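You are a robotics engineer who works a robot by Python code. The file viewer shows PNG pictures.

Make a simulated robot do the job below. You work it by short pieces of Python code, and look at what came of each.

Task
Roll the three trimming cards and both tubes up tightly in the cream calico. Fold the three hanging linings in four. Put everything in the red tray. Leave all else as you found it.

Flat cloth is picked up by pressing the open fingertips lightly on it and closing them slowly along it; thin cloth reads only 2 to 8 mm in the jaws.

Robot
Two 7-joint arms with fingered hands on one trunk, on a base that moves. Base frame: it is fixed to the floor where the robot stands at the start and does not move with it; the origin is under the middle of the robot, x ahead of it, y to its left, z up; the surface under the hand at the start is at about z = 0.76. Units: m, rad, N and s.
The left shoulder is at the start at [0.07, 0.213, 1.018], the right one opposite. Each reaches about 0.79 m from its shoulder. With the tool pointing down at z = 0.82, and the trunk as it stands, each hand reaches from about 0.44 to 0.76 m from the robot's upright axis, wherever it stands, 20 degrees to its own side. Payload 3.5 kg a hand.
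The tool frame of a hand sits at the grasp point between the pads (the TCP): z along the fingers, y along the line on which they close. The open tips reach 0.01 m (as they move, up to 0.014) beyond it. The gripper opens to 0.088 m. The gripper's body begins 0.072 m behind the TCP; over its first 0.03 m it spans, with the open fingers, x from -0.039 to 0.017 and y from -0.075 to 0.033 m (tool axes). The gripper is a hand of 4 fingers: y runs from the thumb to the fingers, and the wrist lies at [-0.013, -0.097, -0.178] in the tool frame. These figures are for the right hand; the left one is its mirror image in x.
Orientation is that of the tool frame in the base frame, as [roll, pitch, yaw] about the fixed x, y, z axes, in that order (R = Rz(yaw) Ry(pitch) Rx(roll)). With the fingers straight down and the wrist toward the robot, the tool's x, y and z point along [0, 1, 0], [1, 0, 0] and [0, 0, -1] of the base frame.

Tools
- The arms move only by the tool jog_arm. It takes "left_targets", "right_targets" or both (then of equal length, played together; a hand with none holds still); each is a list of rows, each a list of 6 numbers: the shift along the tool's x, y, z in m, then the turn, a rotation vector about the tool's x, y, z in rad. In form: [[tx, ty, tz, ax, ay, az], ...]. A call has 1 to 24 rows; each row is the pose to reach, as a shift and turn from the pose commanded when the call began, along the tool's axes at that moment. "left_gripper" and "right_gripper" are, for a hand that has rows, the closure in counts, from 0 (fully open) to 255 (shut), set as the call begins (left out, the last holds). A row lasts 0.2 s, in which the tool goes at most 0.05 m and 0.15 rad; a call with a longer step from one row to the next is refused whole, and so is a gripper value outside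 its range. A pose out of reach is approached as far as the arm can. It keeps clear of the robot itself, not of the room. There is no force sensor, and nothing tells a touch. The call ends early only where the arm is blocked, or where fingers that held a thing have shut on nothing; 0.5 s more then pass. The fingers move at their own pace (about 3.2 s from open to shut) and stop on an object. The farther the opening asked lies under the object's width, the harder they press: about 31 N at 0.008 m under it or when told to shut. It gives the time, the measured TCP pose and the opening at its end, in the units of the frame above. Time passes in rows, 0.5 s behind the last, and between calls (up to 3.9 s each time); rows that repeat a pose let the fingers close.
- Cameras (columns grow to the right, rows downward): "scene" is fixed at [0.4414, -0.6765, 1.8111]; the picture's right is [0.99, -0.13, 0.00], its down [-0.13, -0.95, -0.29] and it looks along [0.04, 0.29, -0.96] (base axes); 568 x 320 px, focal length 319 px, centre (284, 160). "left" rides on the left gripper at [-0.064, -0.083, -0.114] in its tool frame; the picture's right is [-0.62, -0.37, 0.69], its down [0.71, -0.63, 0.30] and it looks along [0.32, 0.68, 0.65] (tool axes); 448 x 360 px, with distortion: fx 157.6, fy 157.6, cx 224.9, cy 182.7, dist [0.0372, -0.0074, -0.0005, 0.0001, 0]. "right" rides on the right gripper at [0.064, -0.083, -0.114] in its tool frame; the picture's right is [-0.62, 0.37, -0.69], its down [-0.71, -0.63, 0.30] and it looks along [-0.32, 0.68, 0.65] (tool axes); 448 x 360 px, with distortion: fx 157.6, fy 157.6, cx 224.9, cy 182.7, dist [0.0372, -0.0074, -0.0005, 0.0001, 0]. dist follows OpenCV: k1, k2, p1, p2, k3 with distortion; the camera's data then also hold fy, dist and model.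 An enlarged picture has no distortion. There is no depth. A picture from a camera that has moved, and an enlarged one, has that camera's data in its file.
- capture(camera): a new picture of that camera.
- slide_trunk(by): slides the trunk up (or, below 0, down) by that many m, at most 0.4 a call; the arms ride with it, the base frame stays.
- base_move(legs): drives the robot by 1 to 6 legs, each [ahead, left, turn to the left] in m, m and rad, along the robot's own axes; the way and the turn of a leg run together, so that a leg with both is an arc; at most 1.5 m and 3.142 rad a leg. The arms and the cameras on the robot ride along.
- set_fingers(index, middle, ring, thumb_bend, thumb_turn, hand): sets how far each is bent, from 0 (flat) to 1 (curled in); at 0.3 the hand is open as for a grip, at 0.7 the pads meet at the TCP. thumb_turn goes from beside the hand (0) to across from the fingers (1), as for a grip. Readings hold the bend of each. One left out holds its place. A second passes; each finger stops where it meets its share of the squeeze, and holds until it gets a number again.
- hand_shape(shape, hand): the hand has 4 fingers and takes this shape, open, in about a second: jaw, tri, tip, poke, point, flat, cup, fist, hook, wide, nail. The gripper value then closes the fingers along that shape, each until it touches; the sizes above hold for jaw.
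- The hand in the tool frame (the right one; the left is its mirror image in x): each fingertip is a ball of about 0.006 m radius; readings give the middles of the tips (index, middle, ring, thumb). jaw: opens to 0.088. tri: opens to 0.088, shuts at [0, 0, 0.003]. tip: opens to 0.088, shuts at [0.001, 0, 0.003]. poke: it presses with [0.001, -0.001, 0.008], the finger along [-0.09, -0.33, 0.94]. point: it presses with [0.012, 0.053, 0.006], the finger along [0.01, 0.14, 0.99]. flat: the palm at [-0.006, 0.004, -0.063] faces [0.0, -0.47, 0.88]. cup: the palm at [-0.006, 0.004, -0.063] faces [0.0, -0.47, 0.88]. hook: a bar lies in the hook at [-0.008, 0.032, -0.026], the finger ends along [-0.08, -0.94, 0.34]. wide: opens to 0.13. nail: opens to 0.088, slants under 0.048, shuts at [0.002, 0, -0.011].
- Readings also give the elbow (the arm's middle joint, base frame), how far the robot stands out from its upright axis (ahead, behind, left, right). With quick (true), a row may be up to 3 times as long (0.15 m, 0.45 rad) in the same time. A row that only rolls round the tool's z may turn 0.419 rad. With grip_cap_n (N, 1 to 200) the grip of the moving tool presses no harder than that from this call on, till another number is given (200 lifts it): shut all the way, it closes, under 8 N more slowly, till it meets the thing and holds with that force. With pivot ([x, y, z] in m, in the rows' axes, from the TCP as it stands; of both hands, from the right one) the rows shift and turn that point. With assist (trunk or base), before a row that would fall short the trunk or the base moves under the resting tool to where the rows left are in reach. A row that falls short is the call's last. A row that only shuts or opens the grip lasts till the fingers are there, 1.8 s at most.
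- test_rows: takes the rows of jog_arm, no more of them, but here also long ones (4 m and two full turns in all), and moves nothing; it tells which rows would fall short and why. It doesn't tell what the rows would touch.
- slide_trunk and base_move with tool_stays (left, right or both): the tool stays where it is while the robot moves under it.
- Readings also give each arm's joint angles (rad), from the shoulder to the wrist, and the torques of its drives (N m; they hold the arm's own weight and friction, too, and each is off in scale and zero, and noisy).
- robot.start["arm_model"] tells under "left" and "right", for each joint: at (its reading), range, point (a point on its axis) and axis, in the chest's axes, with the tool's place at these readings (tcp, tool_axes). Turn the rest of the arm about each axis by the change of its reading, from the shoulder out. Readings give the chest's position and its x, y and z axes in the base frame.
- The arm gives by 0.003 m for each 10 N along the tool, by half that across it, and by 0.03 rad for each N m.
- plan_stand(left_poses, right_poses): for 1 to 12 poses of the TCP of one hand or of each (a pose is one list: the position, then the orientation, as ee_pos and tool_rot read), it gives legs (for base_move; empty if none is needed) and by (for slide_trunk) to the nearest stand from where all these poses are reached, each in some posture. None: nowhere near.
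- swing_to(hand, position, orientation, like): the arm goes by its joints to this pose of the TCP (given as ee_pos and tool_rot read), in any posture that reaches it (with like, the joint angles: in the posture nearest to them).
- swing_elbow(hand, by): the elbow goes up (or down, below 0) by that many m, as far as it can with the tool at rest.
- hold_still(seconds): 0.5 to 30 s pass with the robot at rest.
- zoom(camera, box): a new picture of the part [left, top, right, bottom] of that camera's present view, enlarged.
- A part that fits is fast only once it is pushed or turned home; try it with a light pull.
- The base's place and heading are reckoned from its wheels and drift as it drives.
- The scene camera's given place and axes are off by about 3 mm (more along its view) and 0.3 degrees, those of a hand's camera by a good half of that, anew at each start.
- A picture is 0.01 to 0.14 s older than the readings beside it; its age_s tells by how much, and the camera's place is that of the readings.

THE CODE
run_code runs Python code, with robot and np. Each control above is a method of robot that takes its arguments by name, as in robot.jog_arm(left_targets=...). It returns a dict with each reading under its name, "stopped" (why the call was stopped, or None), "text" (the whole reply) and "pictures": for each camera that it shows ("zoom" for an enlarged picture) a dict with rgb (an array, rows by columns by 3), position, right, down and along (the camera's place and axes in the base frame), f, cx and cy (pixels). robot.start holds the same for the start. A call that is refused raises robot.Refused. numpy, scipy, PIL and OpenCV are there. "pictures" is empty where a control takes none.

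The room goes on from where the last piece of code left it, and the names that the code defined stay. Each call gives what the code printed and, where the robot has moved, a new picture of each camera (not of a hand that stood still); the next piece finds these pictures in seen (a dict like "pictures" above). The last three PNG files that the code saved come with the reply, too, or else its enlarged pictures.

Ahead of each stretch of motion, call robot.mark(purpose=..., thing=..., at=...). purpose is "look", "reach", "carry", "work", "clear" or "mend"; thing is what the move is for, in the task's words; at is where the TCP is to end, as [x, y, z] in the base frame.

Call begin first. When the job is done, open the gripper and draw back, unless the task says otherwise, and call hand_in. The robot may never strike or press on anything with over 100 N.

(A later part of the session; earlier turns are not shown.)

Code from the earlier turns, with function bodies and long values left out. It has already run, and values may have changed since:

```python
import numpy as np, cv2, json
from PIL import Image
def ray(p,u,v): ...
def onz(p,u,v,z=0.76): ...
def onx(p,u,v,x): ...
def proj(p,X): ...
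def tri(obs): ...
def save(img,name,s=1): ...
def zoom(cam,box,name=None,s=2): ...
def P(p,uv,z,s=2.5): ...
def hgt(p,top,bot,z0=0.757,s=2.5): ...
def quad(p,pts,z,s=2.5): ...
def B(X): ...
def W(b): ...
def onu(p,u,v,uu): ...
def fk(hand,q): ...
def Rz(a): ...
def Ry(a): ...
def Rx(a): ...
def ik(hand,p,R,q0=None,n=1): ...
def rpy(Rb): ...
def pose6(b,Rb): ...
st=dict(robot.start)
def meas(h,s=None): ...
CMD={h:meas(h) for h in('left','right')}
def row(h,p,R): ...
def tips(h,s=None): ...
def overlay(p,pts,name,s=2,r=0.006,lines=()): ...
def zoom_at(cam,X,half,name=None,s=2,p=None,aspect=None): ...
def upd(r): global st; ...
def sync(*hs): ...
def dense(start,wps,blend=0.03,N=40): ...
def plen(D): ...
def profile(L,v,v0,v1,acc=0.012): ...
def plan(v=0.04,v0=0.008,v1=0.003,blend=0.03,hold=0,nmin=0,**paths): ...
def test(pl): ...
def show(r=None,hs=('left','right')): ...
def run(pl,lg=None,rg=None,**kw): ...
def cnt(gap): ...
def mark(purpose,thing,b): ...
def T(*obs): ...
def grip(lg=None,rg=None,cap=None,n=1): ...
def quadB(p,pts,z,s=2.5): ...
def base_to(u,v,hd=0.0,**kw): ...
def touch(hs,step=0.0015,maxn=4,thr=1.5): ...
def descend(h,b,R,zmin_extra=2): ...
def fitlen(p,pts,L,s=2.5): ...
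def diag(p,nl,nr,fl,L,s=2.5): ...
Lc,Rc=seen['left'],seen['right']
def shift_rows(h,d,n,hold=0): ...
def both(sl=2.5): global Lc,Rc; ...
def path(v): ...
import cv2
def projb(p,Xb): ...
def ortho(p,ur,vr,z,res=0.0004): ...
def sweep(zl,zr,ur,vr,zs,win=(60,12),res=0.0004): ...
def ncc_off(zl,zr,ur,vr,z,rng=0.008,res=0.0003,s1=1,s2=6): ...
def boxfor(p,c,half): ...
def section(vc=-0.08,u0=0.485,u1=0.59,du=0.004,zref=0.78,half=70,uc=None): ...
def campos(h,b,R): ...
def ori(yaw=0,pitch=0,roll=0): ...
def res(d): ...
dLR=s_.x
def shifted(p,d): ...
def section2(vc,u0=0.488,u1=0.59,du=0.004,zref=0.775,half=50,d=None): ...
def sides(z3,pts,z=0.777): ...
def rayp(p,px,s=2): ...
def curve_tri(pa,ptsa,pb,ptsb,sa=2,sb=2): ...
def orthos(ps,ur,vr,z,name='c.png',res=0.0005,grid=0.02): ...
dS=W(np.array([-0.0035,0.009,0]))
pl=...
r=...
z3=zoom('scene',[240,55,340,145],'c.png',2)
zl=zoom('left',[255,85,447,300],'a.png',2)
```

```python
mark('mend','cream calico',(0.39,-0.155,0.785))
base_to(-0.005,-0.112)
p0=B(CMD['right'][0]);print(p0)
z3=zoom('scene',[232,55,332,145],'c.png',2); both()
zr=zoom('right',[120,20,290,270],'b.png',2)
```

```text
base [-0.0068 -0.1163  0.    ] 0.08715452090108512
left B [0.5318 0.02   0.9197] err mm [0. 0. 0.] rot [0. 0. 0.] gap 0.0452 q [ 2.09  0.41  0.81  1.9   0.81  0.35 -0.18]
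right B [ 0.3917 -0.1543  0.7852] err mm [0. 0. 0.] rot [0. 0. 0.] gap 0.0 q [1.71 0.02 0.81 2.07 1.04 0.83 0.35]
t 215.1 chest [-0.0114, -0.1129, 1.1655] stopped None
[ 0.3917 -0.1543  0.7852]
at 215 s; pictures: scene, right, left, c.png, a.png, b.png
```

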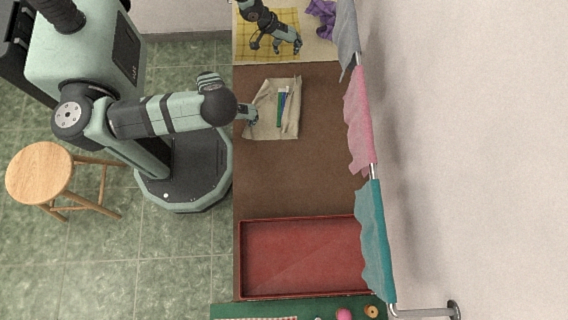

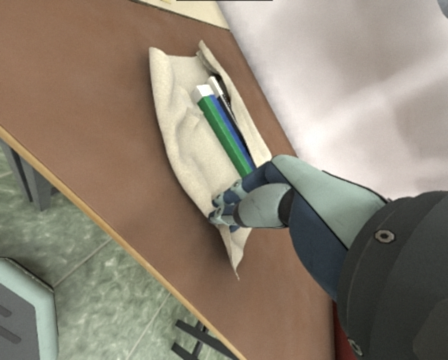

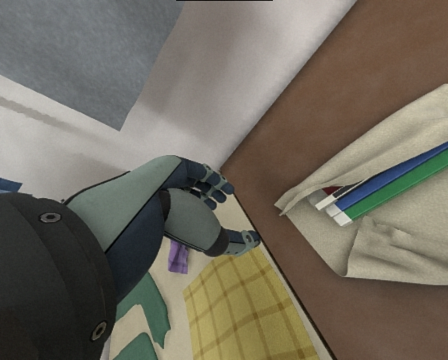

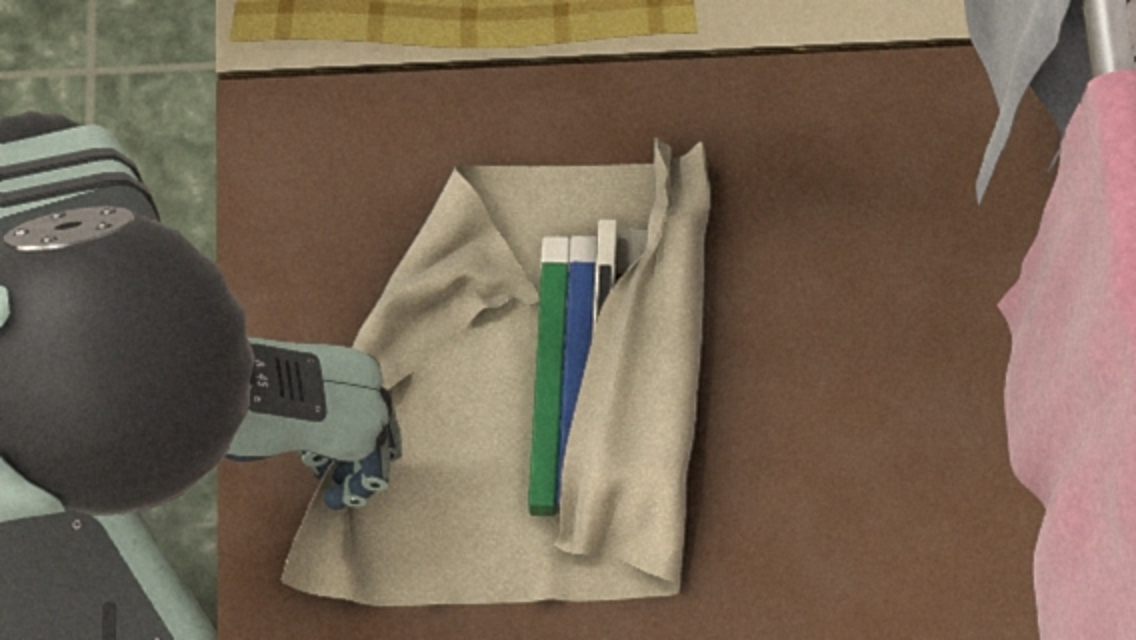

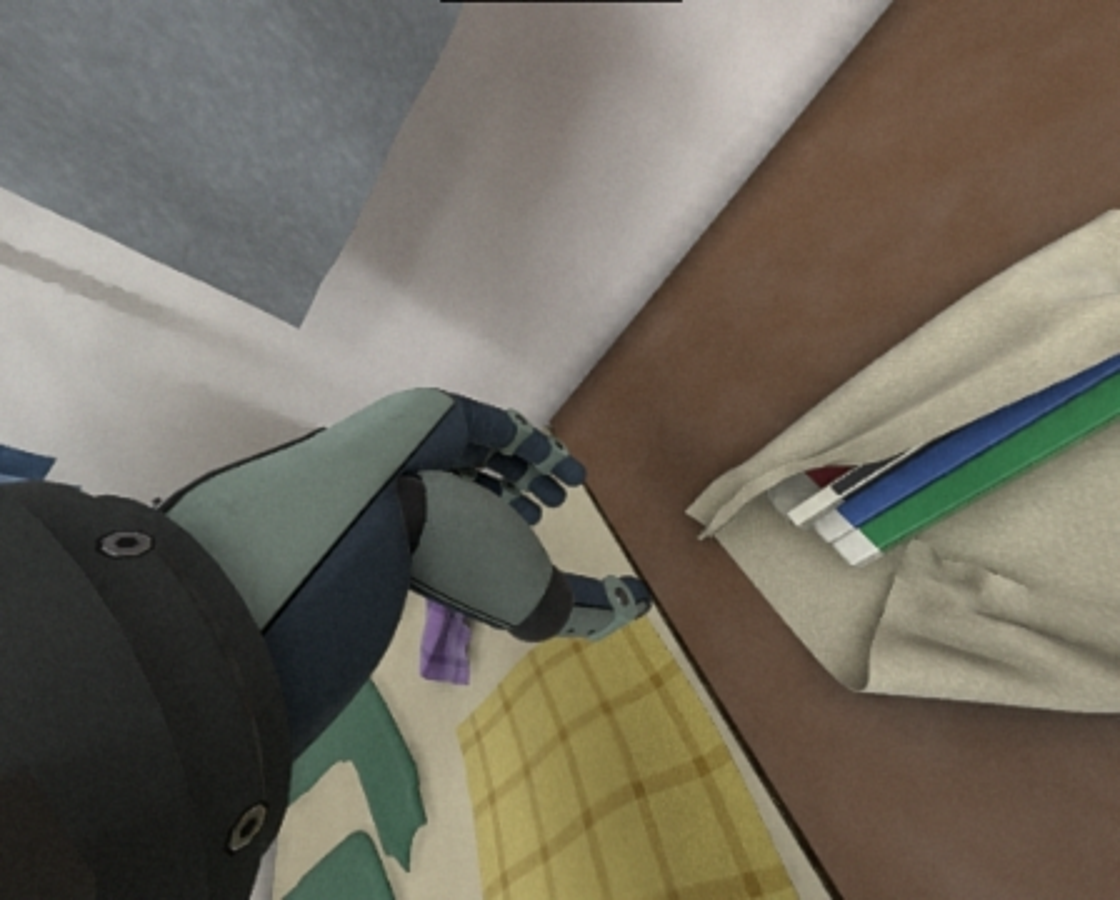

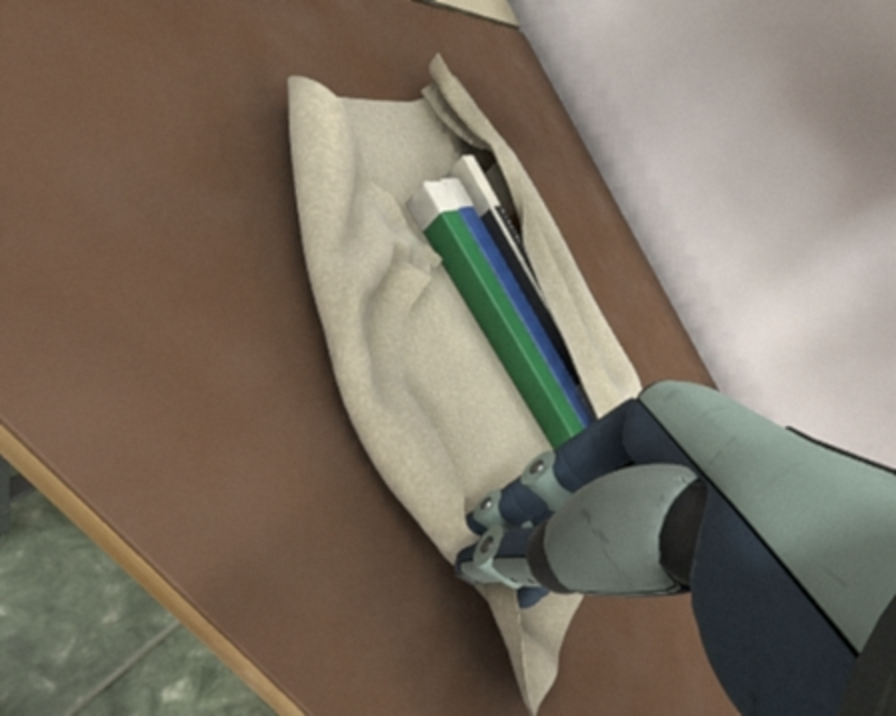

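```python
zl=zoom('left',[335,195,447,295],'a.png',2)
zs_=zoom('scene',[250,72,290,112],'b.png',2)
zl3=zoom('left',[260,70,447,300])
orthos([shifted(z3,dS),shifted(zl3,dLR),zr],(0.35,0.61),(-0.25,0.04),0.768,res=0.0005)
```

```text
at 215 s; pictures: a.png, b.png, c.png
```

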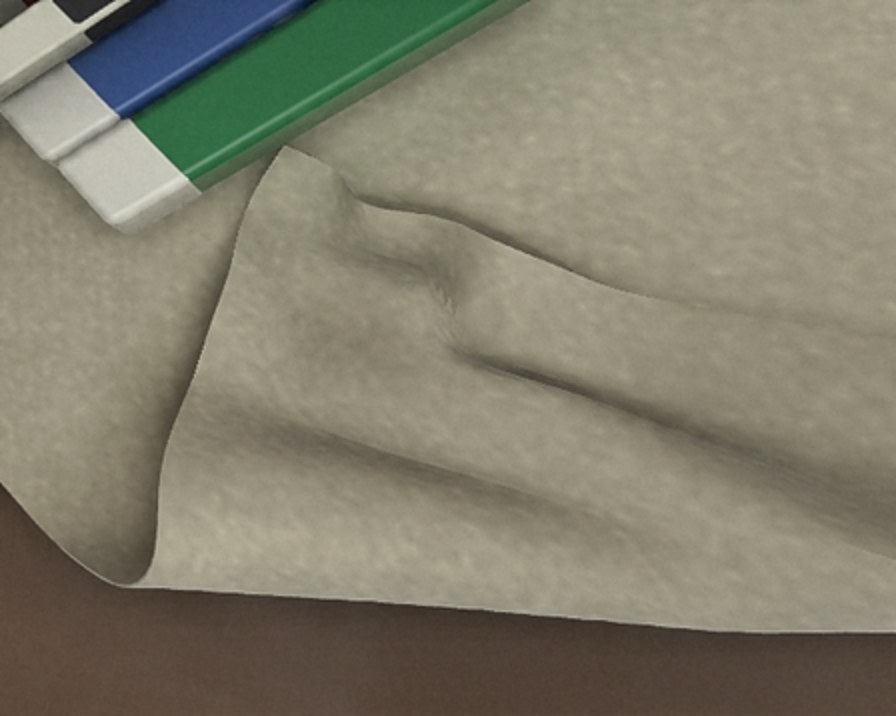

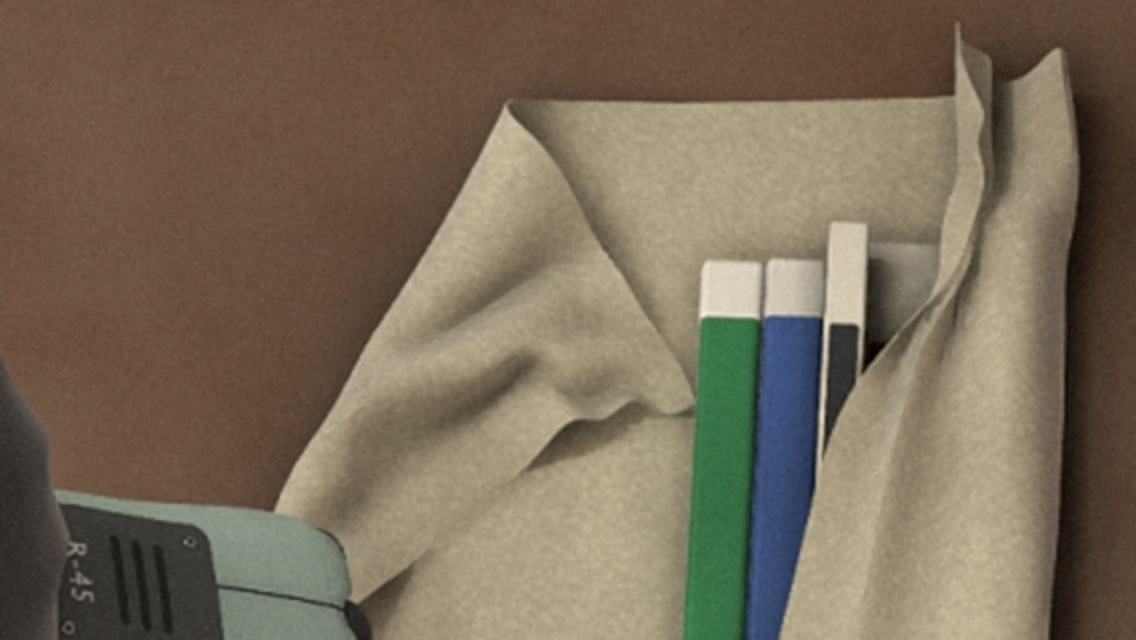

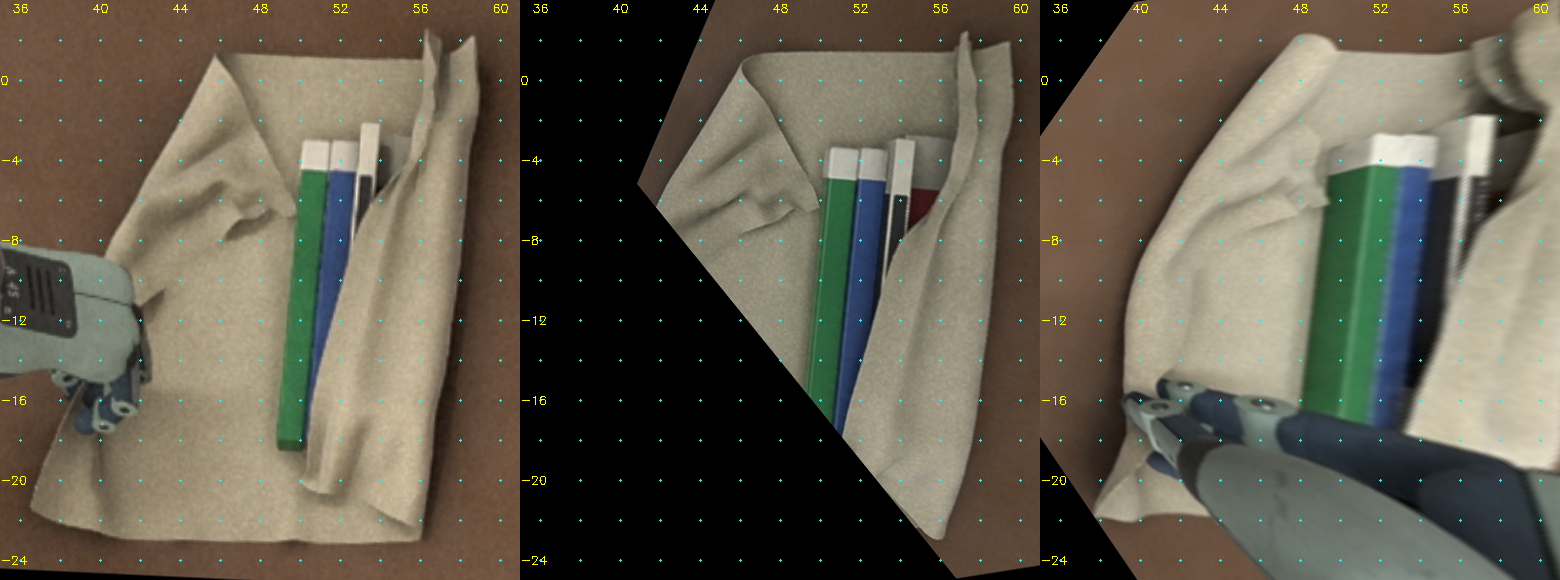

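```python
mark('mend','cream calico',(0.461,-0.068,0.80))
pl=plan(v=0.03,v0=0.002,v1=0.005,
  right=[((0.392,-0.155,0.79),ori(6,0,0),0.002),((0.40,-0.165,0.83),ori(6,0,0),0.02),((0.53,-0.21,0.86),ori(8,0,5))],
  left=[((0.50,0.0,0.89),ori(-35,0,0),0.03),((0.461,-0.068,0.80),ori(-80,0,0))])
r=test(pl); print(r['text'][:200])
if 'every row' in r['text']: r=run(pl,rg=cnt(0.04),lg=cnt(0.042))
z3=zoom('scene',[232,55,332,145],'c.png',2); both()
zl=zoom('left',[170,130,330,280],'a.png',2)
```

```text
17 rows: every row is in reach
every row is in reach
left fingertips at the last pose, as now bent (base frame): [[0.451, -0.136, 0.798], [0.465, -0.135, 0.798], [0.479, -0.134, 0.8], [0.451, -0.078, 0.798]]
right fingertips at the
right B [ 0.53   -0.2106  0.8602] err mm [ 0.  -0.6  0.2] rot [-0.2 -0.1 -0. ] gap 0.0382 q [ 1.92  0.42  0.79  1.84  0.58  0.44 -0.38]
left B [ 0.4607 -0.0689  0.7999] err mm [-0.3 -0.9 -0.1] rot [-0.  -0.   0.1] gap 0.0425 q [ 1.78  0.38  0.65  1.68  0.06 -0.17 -1.62]
t 219.2 chest [-0.011, -0.1136, 1.1647] stopped None
at 219 s; pictures: scene, right, left, c.png, b.png, a.png
```

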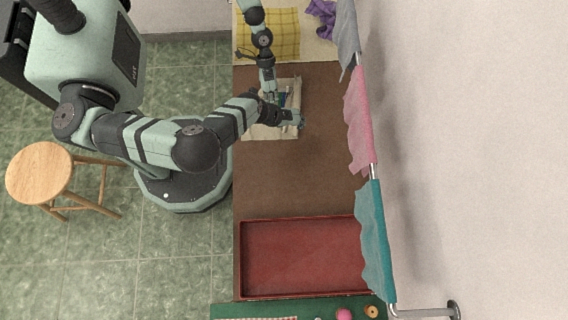

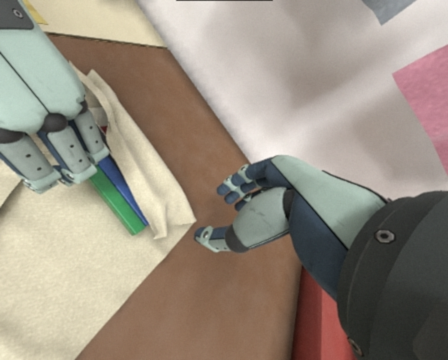

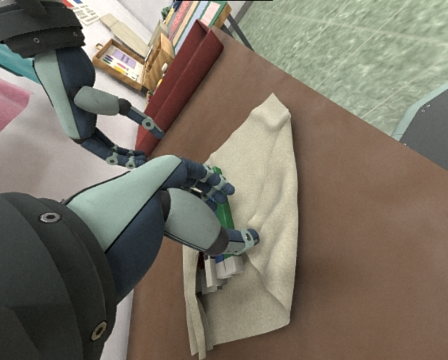

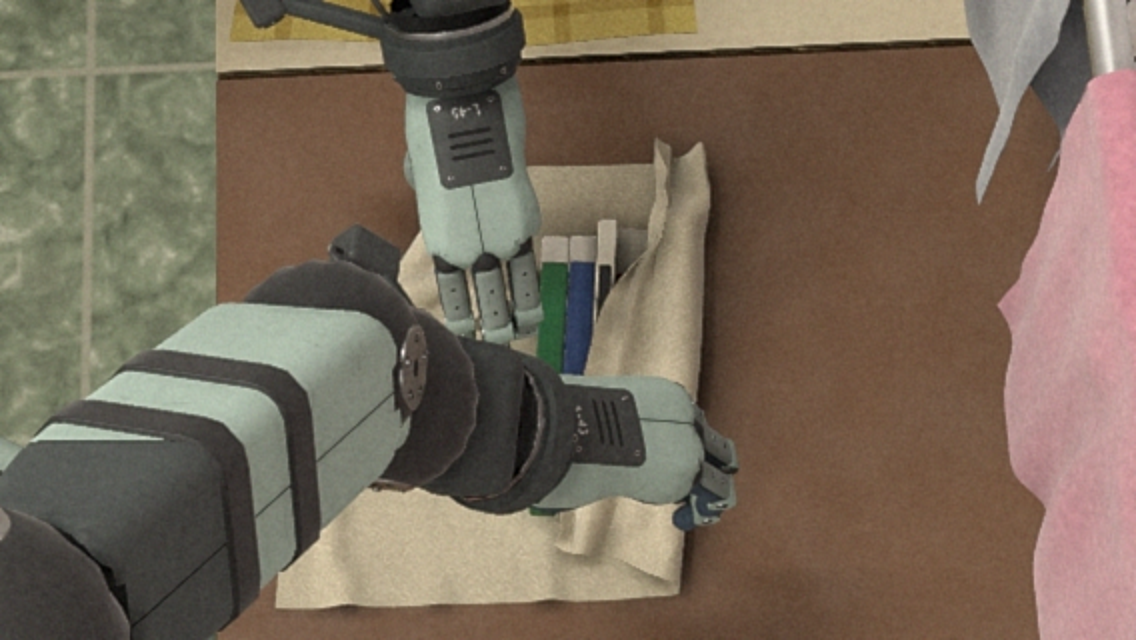

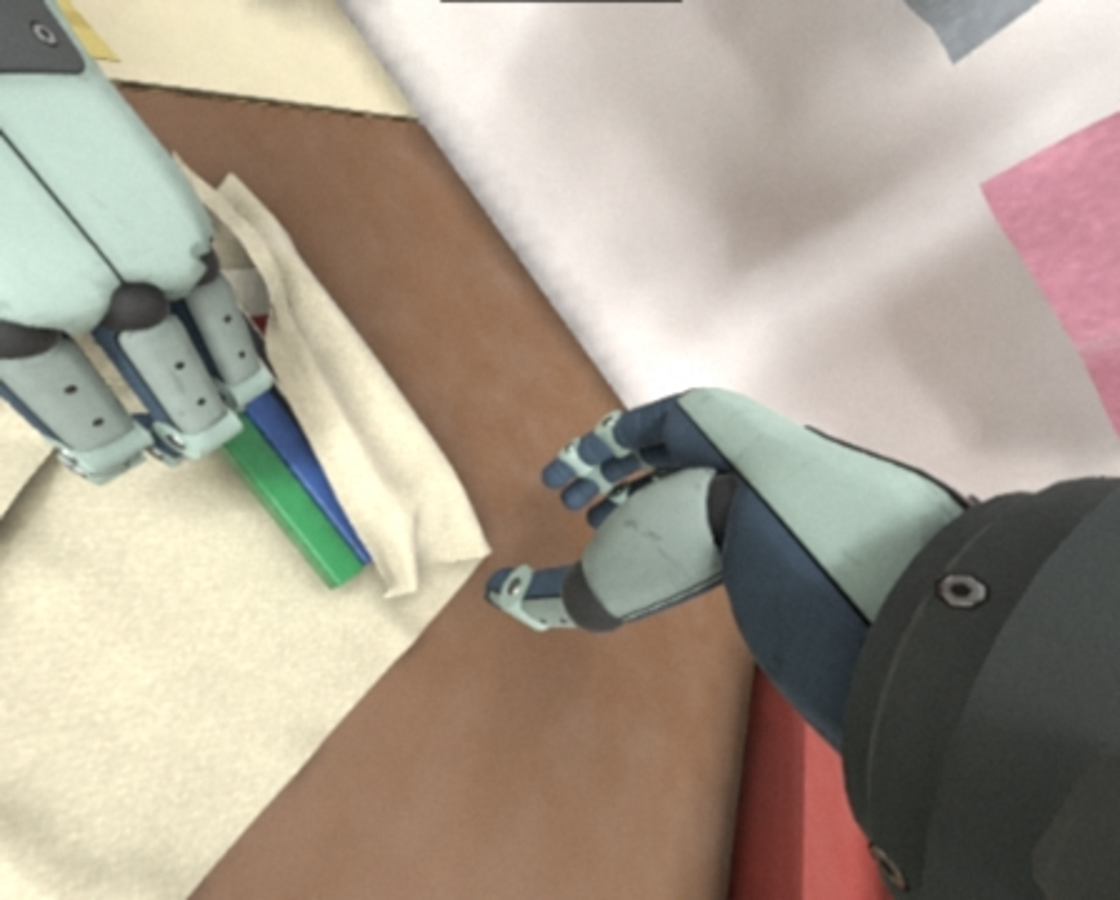

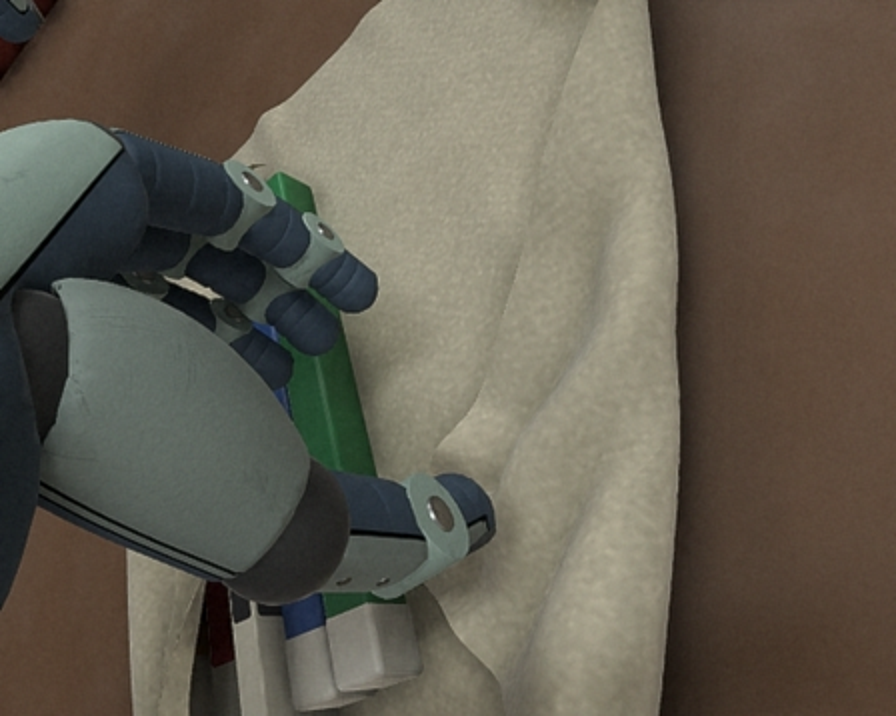

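```python
mark('mend','cream calico',(0.458,-0.068,0.771))
pl=plan(v=0.012,left=[((0.458,-0.068,0.771),ori(-80,0,0))],right=[((0.54,-0.225,0.86),ori(10,0,8))])
r=run(pl)
r=grip(lg=255,cap=7,n=3)
print(st['left_fingertips'])
both(); zl=zoom('left',[170,130,330,280],'a.png',2)
```

```text
left B [ 0.458  -0.0689  0.7713] err mm [-0.  -0.9  0.3] rot [-0.  -0.   0.1] gap 0.0425 q [ 1.7   0.35  0.63  1.62  0.03 -0.15 -1.64]
right B [ 0.54   -0.2244  0.86  ] err mm [0.  0.6 0. ] rot [ 0.1 -0.1 -0.2] gap 0.0382 q [ 1.91  0.5   0.77  1.81  0.46  0.37 -0.5 ]
t 220.8 chest [-0.011, -0.1138, 1.1647] stopped None
left B [ 0.458  -0.0688  0.7714] err mm [-0.  -0.8  0.4] rot [-0.  -0.   0.2] gap 0.0 q [ 1.7   0.35  0.63  1.62  0.03 -0.15 -1.64]
t 223.6 chest [-0.011, -0.1138, 1.1647] stopped None
  tips [[-0.007, 0.0071, 0.0056], [0.0101, 0.0002, 0.0019], [0.0229, -0.0017, 0.0006], [-0.0007, -0.0007, 0.0026]] [0.65, 0.72, 0.72, 0.32, 1.0]
[[-0.007, 0.0071, 0.0056], [0.0101, 0.0002, 0.0019], [0.0229, -0.0017, 0.0006], [-0.0007, -0.0007, 0.0026]]
at 224 s; pictures: scene, right, left, b.png, a.png
```

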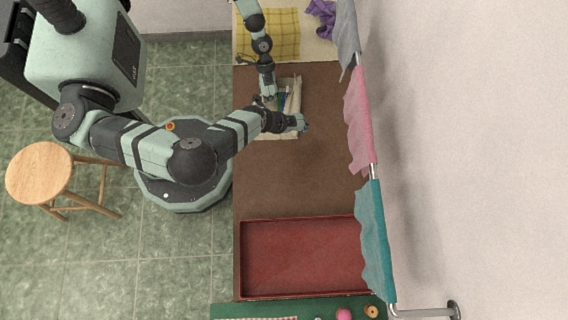

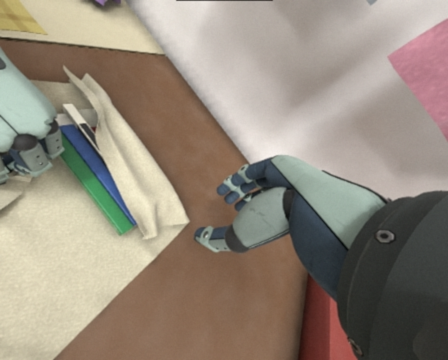

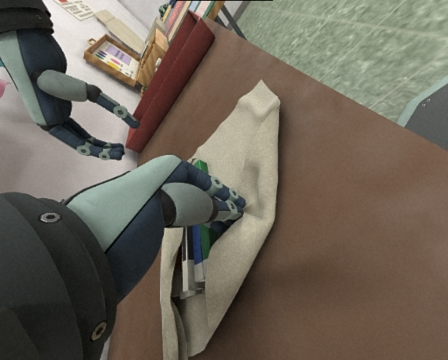

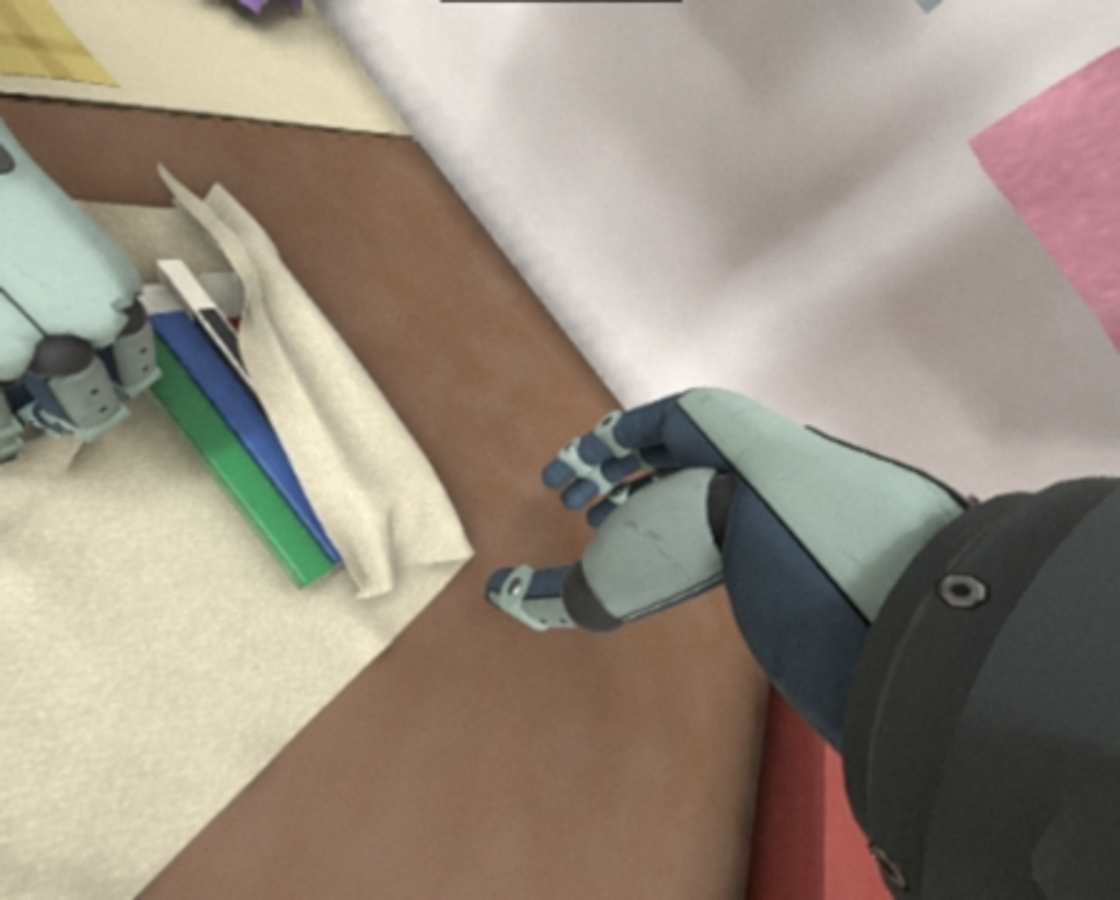

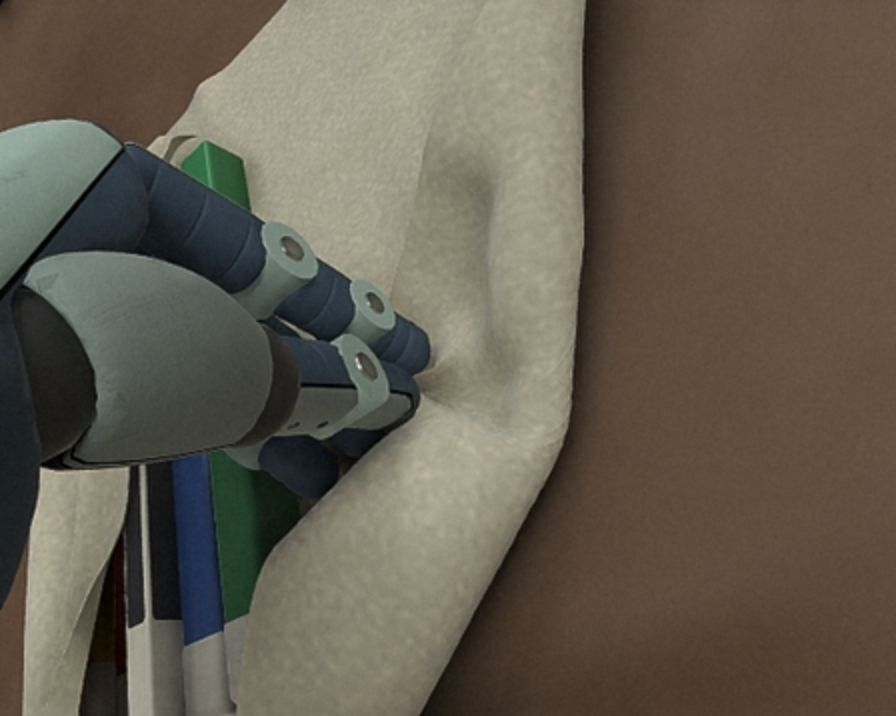

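```python
pl=plan(v=0.015,v0=0.004,left=[((0.455,-0.063,0.80),ori(-78,0,0),0.012),((0.425,-0.04,0.815),ori(-70,0,0))])
r=run(pl)
both(); z3=zoom('scene',[232,55,332,145],'c.png',2)
```

```text
left B [ 0.4247 -0.0406  0.8163] err mm [-0.3 -0.6  1.3] rot [-0.1 -0.   0. ] gap 0.0 q [ 1.85  0.53  0.63  1.94  0.09  0.06 -1.55]
t 225.7 chest [-0.0112, -0.1137, 1.1665] stopped None
at 226 s; pictures: scene, left, a.png, b.png, c.png
```

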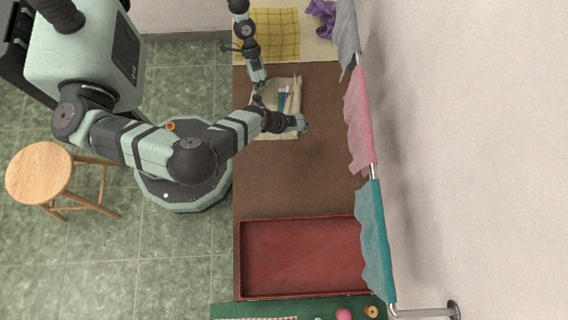

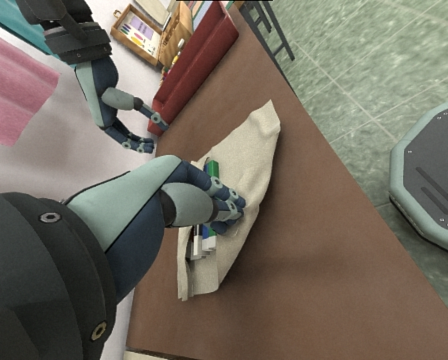

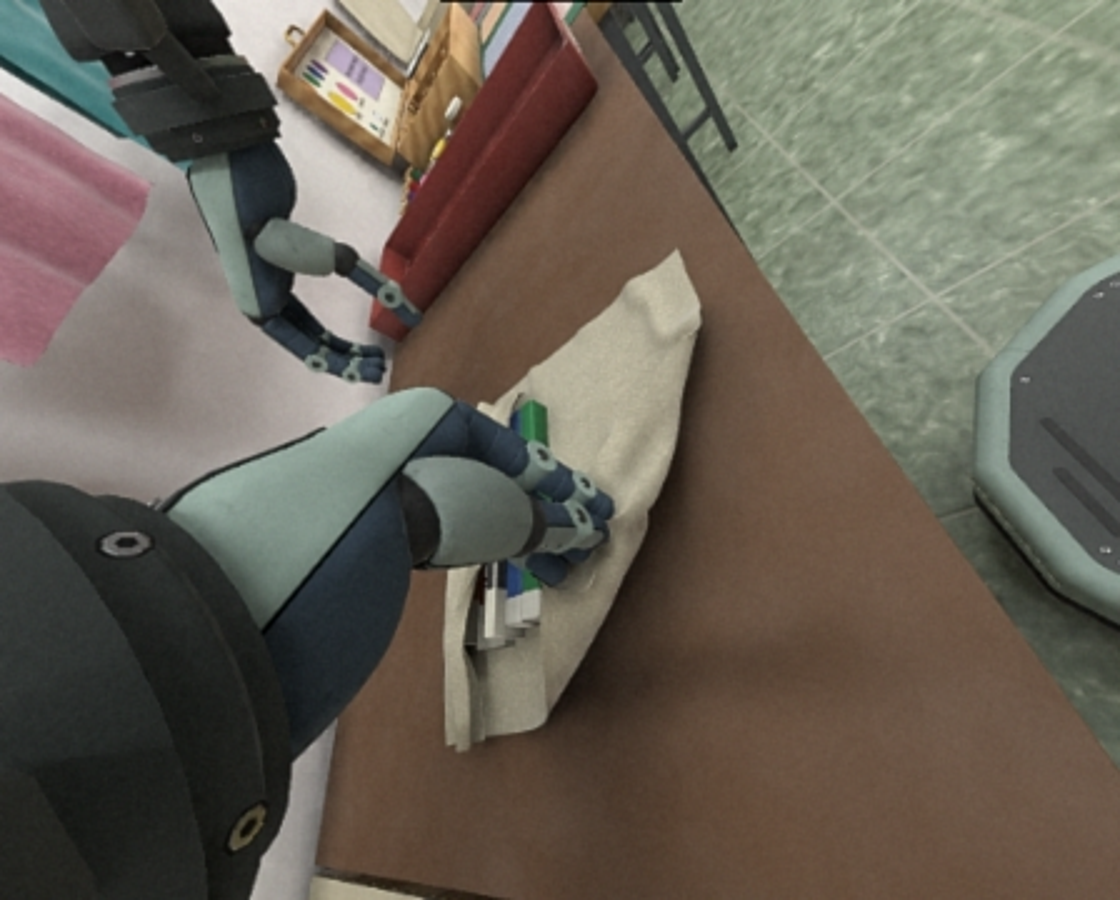

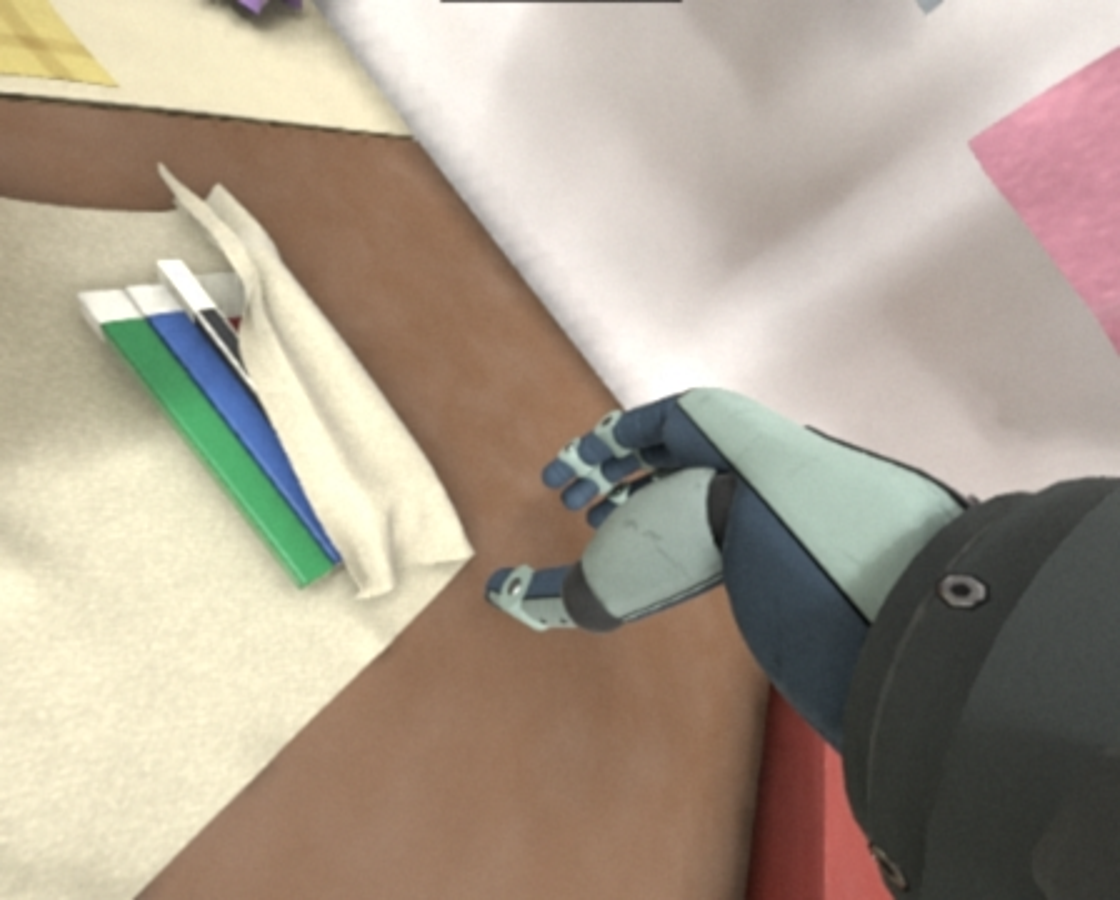

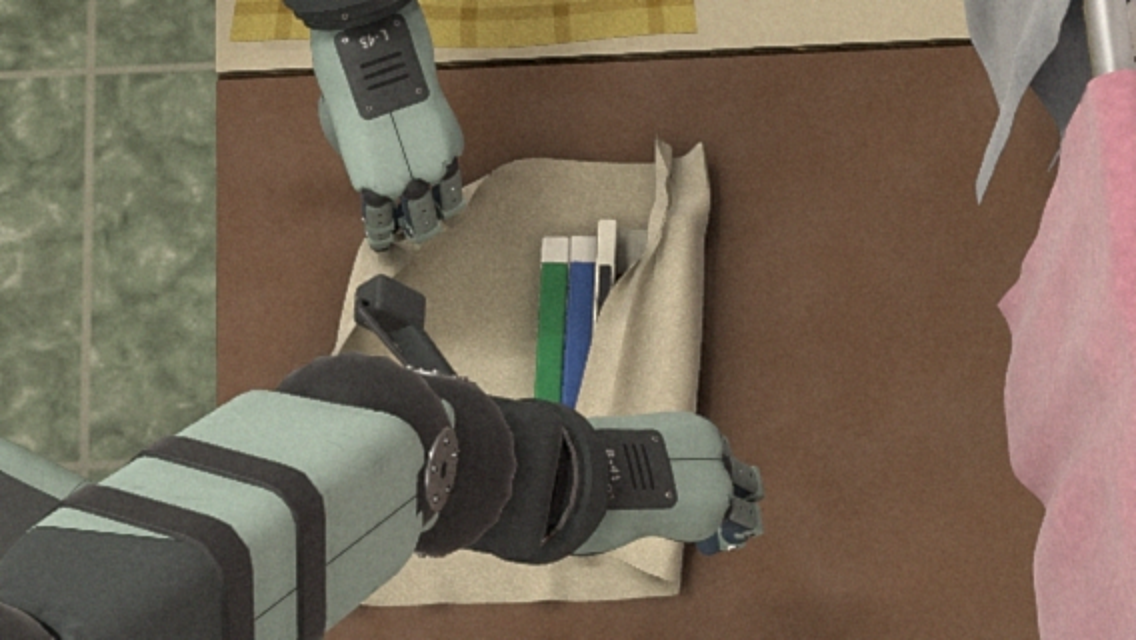

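```python
pl=plan(v=0.015,v0=0.006,left=[((0.40,-0.026,0.805),ori(-60,0,0),0.012),((0.387,-0.018,0.78),ori(-50,0,0))])
r=test(pl); print(r['text'][:100]); r=run(pl)
pl=plan(v=0.03,v0=0.001,v1=0.006,left=[((0.386,-0.017,0.784),ori(-50,0,0),0.002),((0.386,-0.012,0.815),ori(-45,0,0),0.02),((0.50,-0.01,0.86),ori(-15,0,-5),0.03),((0.553,-0.03,0.84),ori(-8,0,-6))],
   right=[((0.53,-0.185,0.84),ori(6,0,6))])
r=test(pl); print(r['text'][:100]); r=run(pl,lg=cnt(0.036))
both(); z3=zoom('scene',[232,55,332,145],'c.png',2)
```

```text
8 rows: every row is in reach
every row is in reach
left fingertips at the last pose, as now bent (base frame): [[0.382, -0.06, 0.
left B [ 0.3871 -0.018   0.7805] err mm [ 0.1 -0.   0.5] rot [-0.  -0.   0.2] gap 0.0 q [ 1.74  0.61  0.58  2.12  0.04  0.49 -1.41]
t 227.9 chest [-0.0113, -0.1135, 1.1664] stopped None
11 rows: every row is in reach
every row is in reach
left fingertips at the last pose, as now bent (base frame): [[0.552, -0.086, 0
left B [ 0.5529 -0.0312  0.84  ] err mm [-0.1 -1.2  0. ] rot [ 0.1 -0.2 -0.1] gap 0.0355 q [ 1.83  0.36  0.8   1.69  0.52  0.39 -0.42]
right B [ 0.5299 -0.1849  0.8405] err mm [-0.1  0.1  0.5] rot [ 0.1 -0.2  0.1] gap 0.0382 q [ 1.84  0.34  0.81  1.79  0.59  0.48 -0.3 ]
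t 230.6 chest [-0.0108, -0.1138, 1.1658] stopped None
at 231 s; pictures: scene, right, left, a.png, b.png, c.png
```

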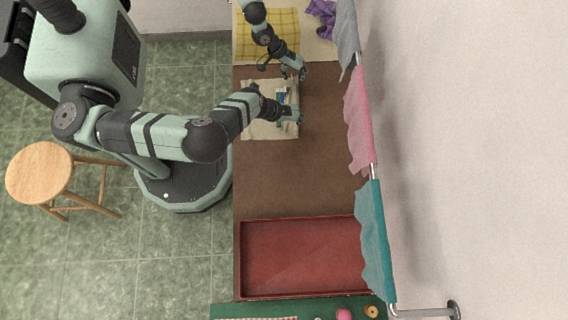

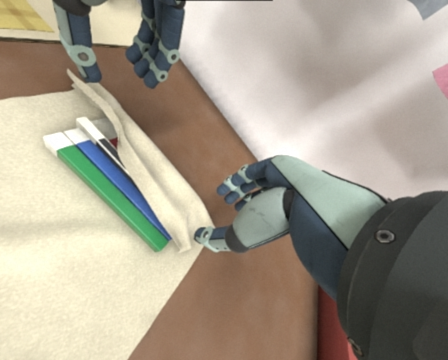

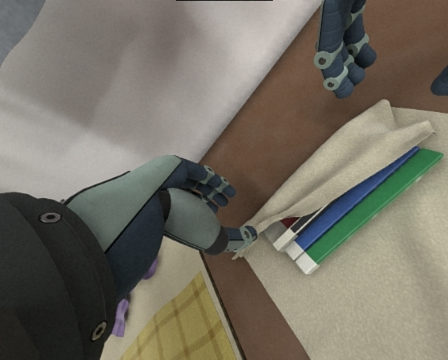

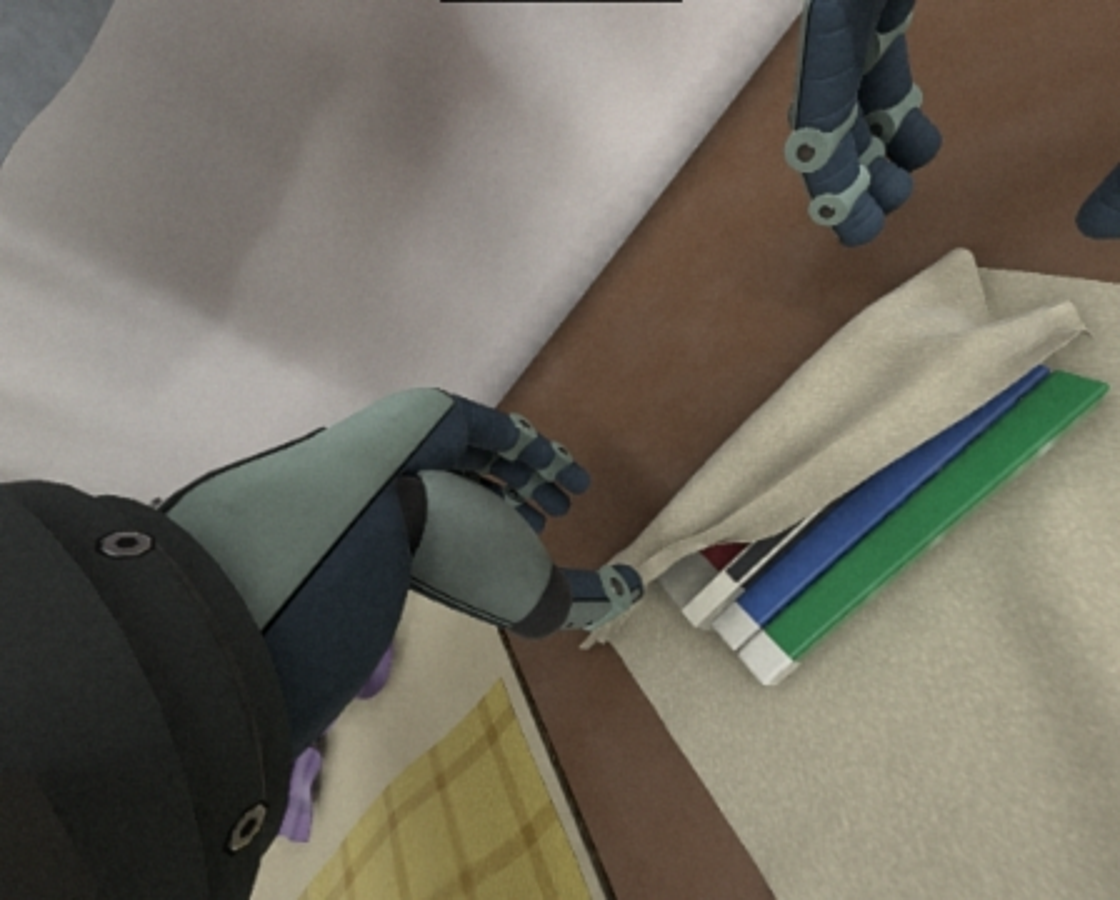

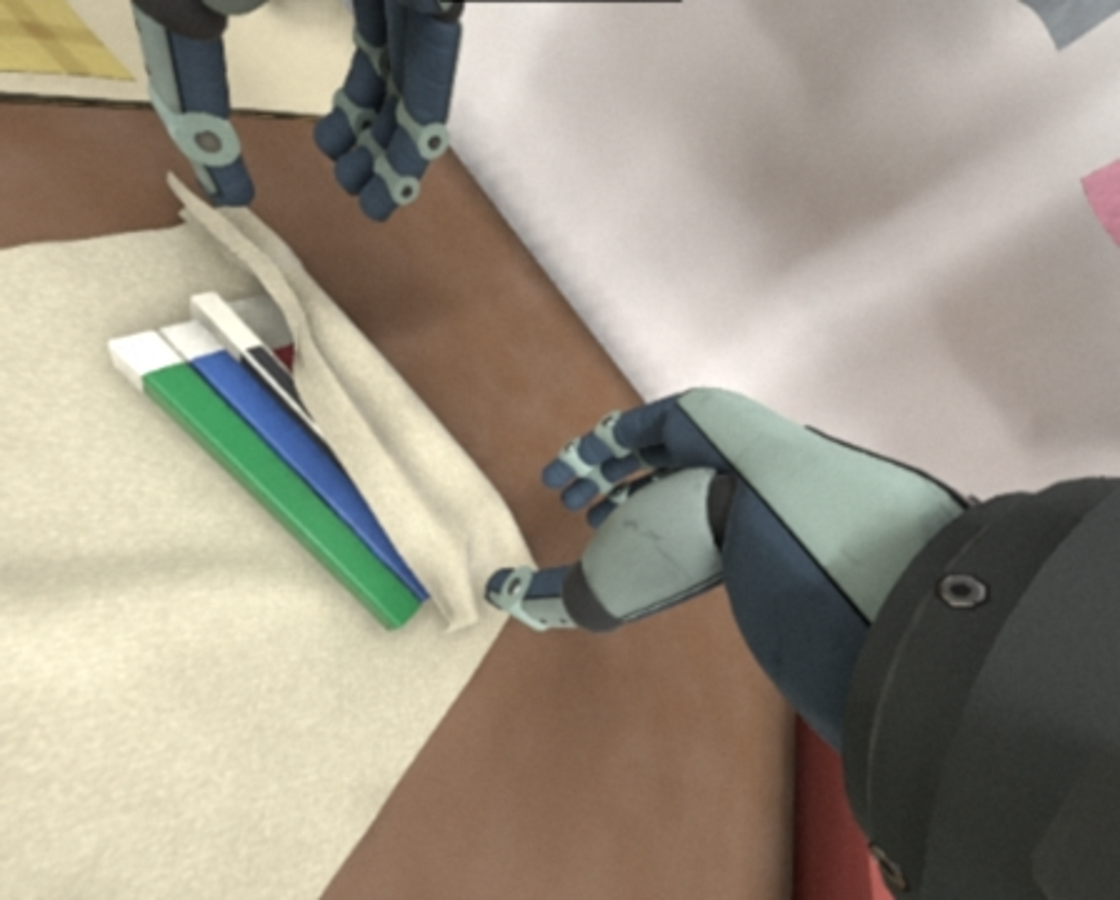

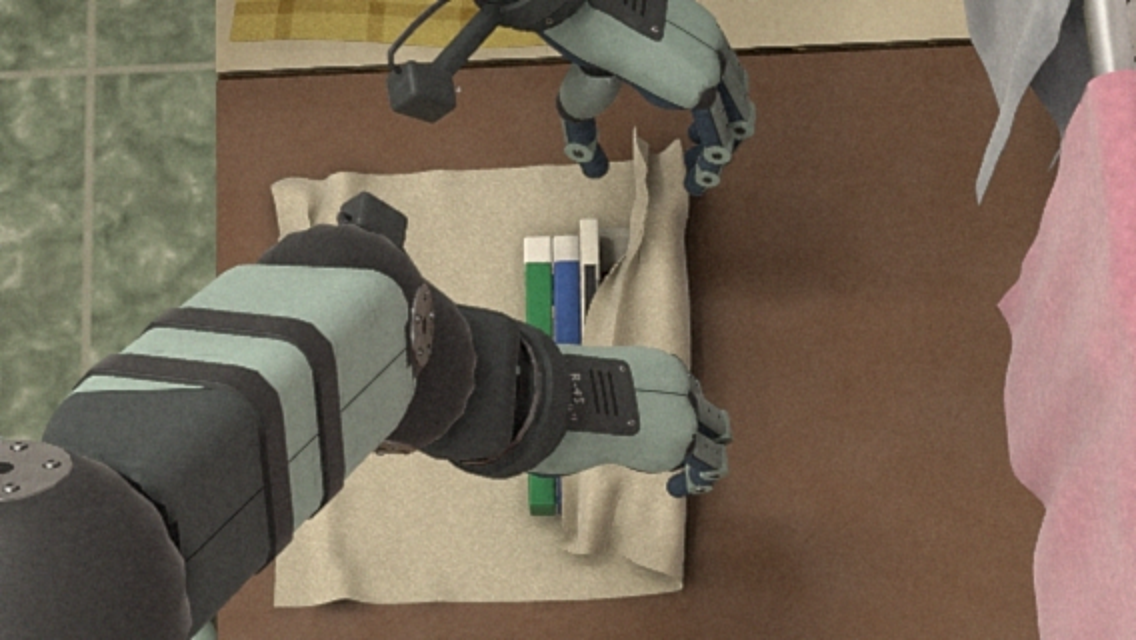

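```python
zl=zoom('left',[225,85,447,290],'a.png',2)
zr=zoom('right',[35,55,225,265],'b.png',2)
orthos([shifted(z3,dS),shifted(zl,dLR),zr],(0.47,0.61),(-0.25,0.04),0.785,res=0.0004)
```

```text
at 231 s; pictures: a.png, b.png, c.png
```

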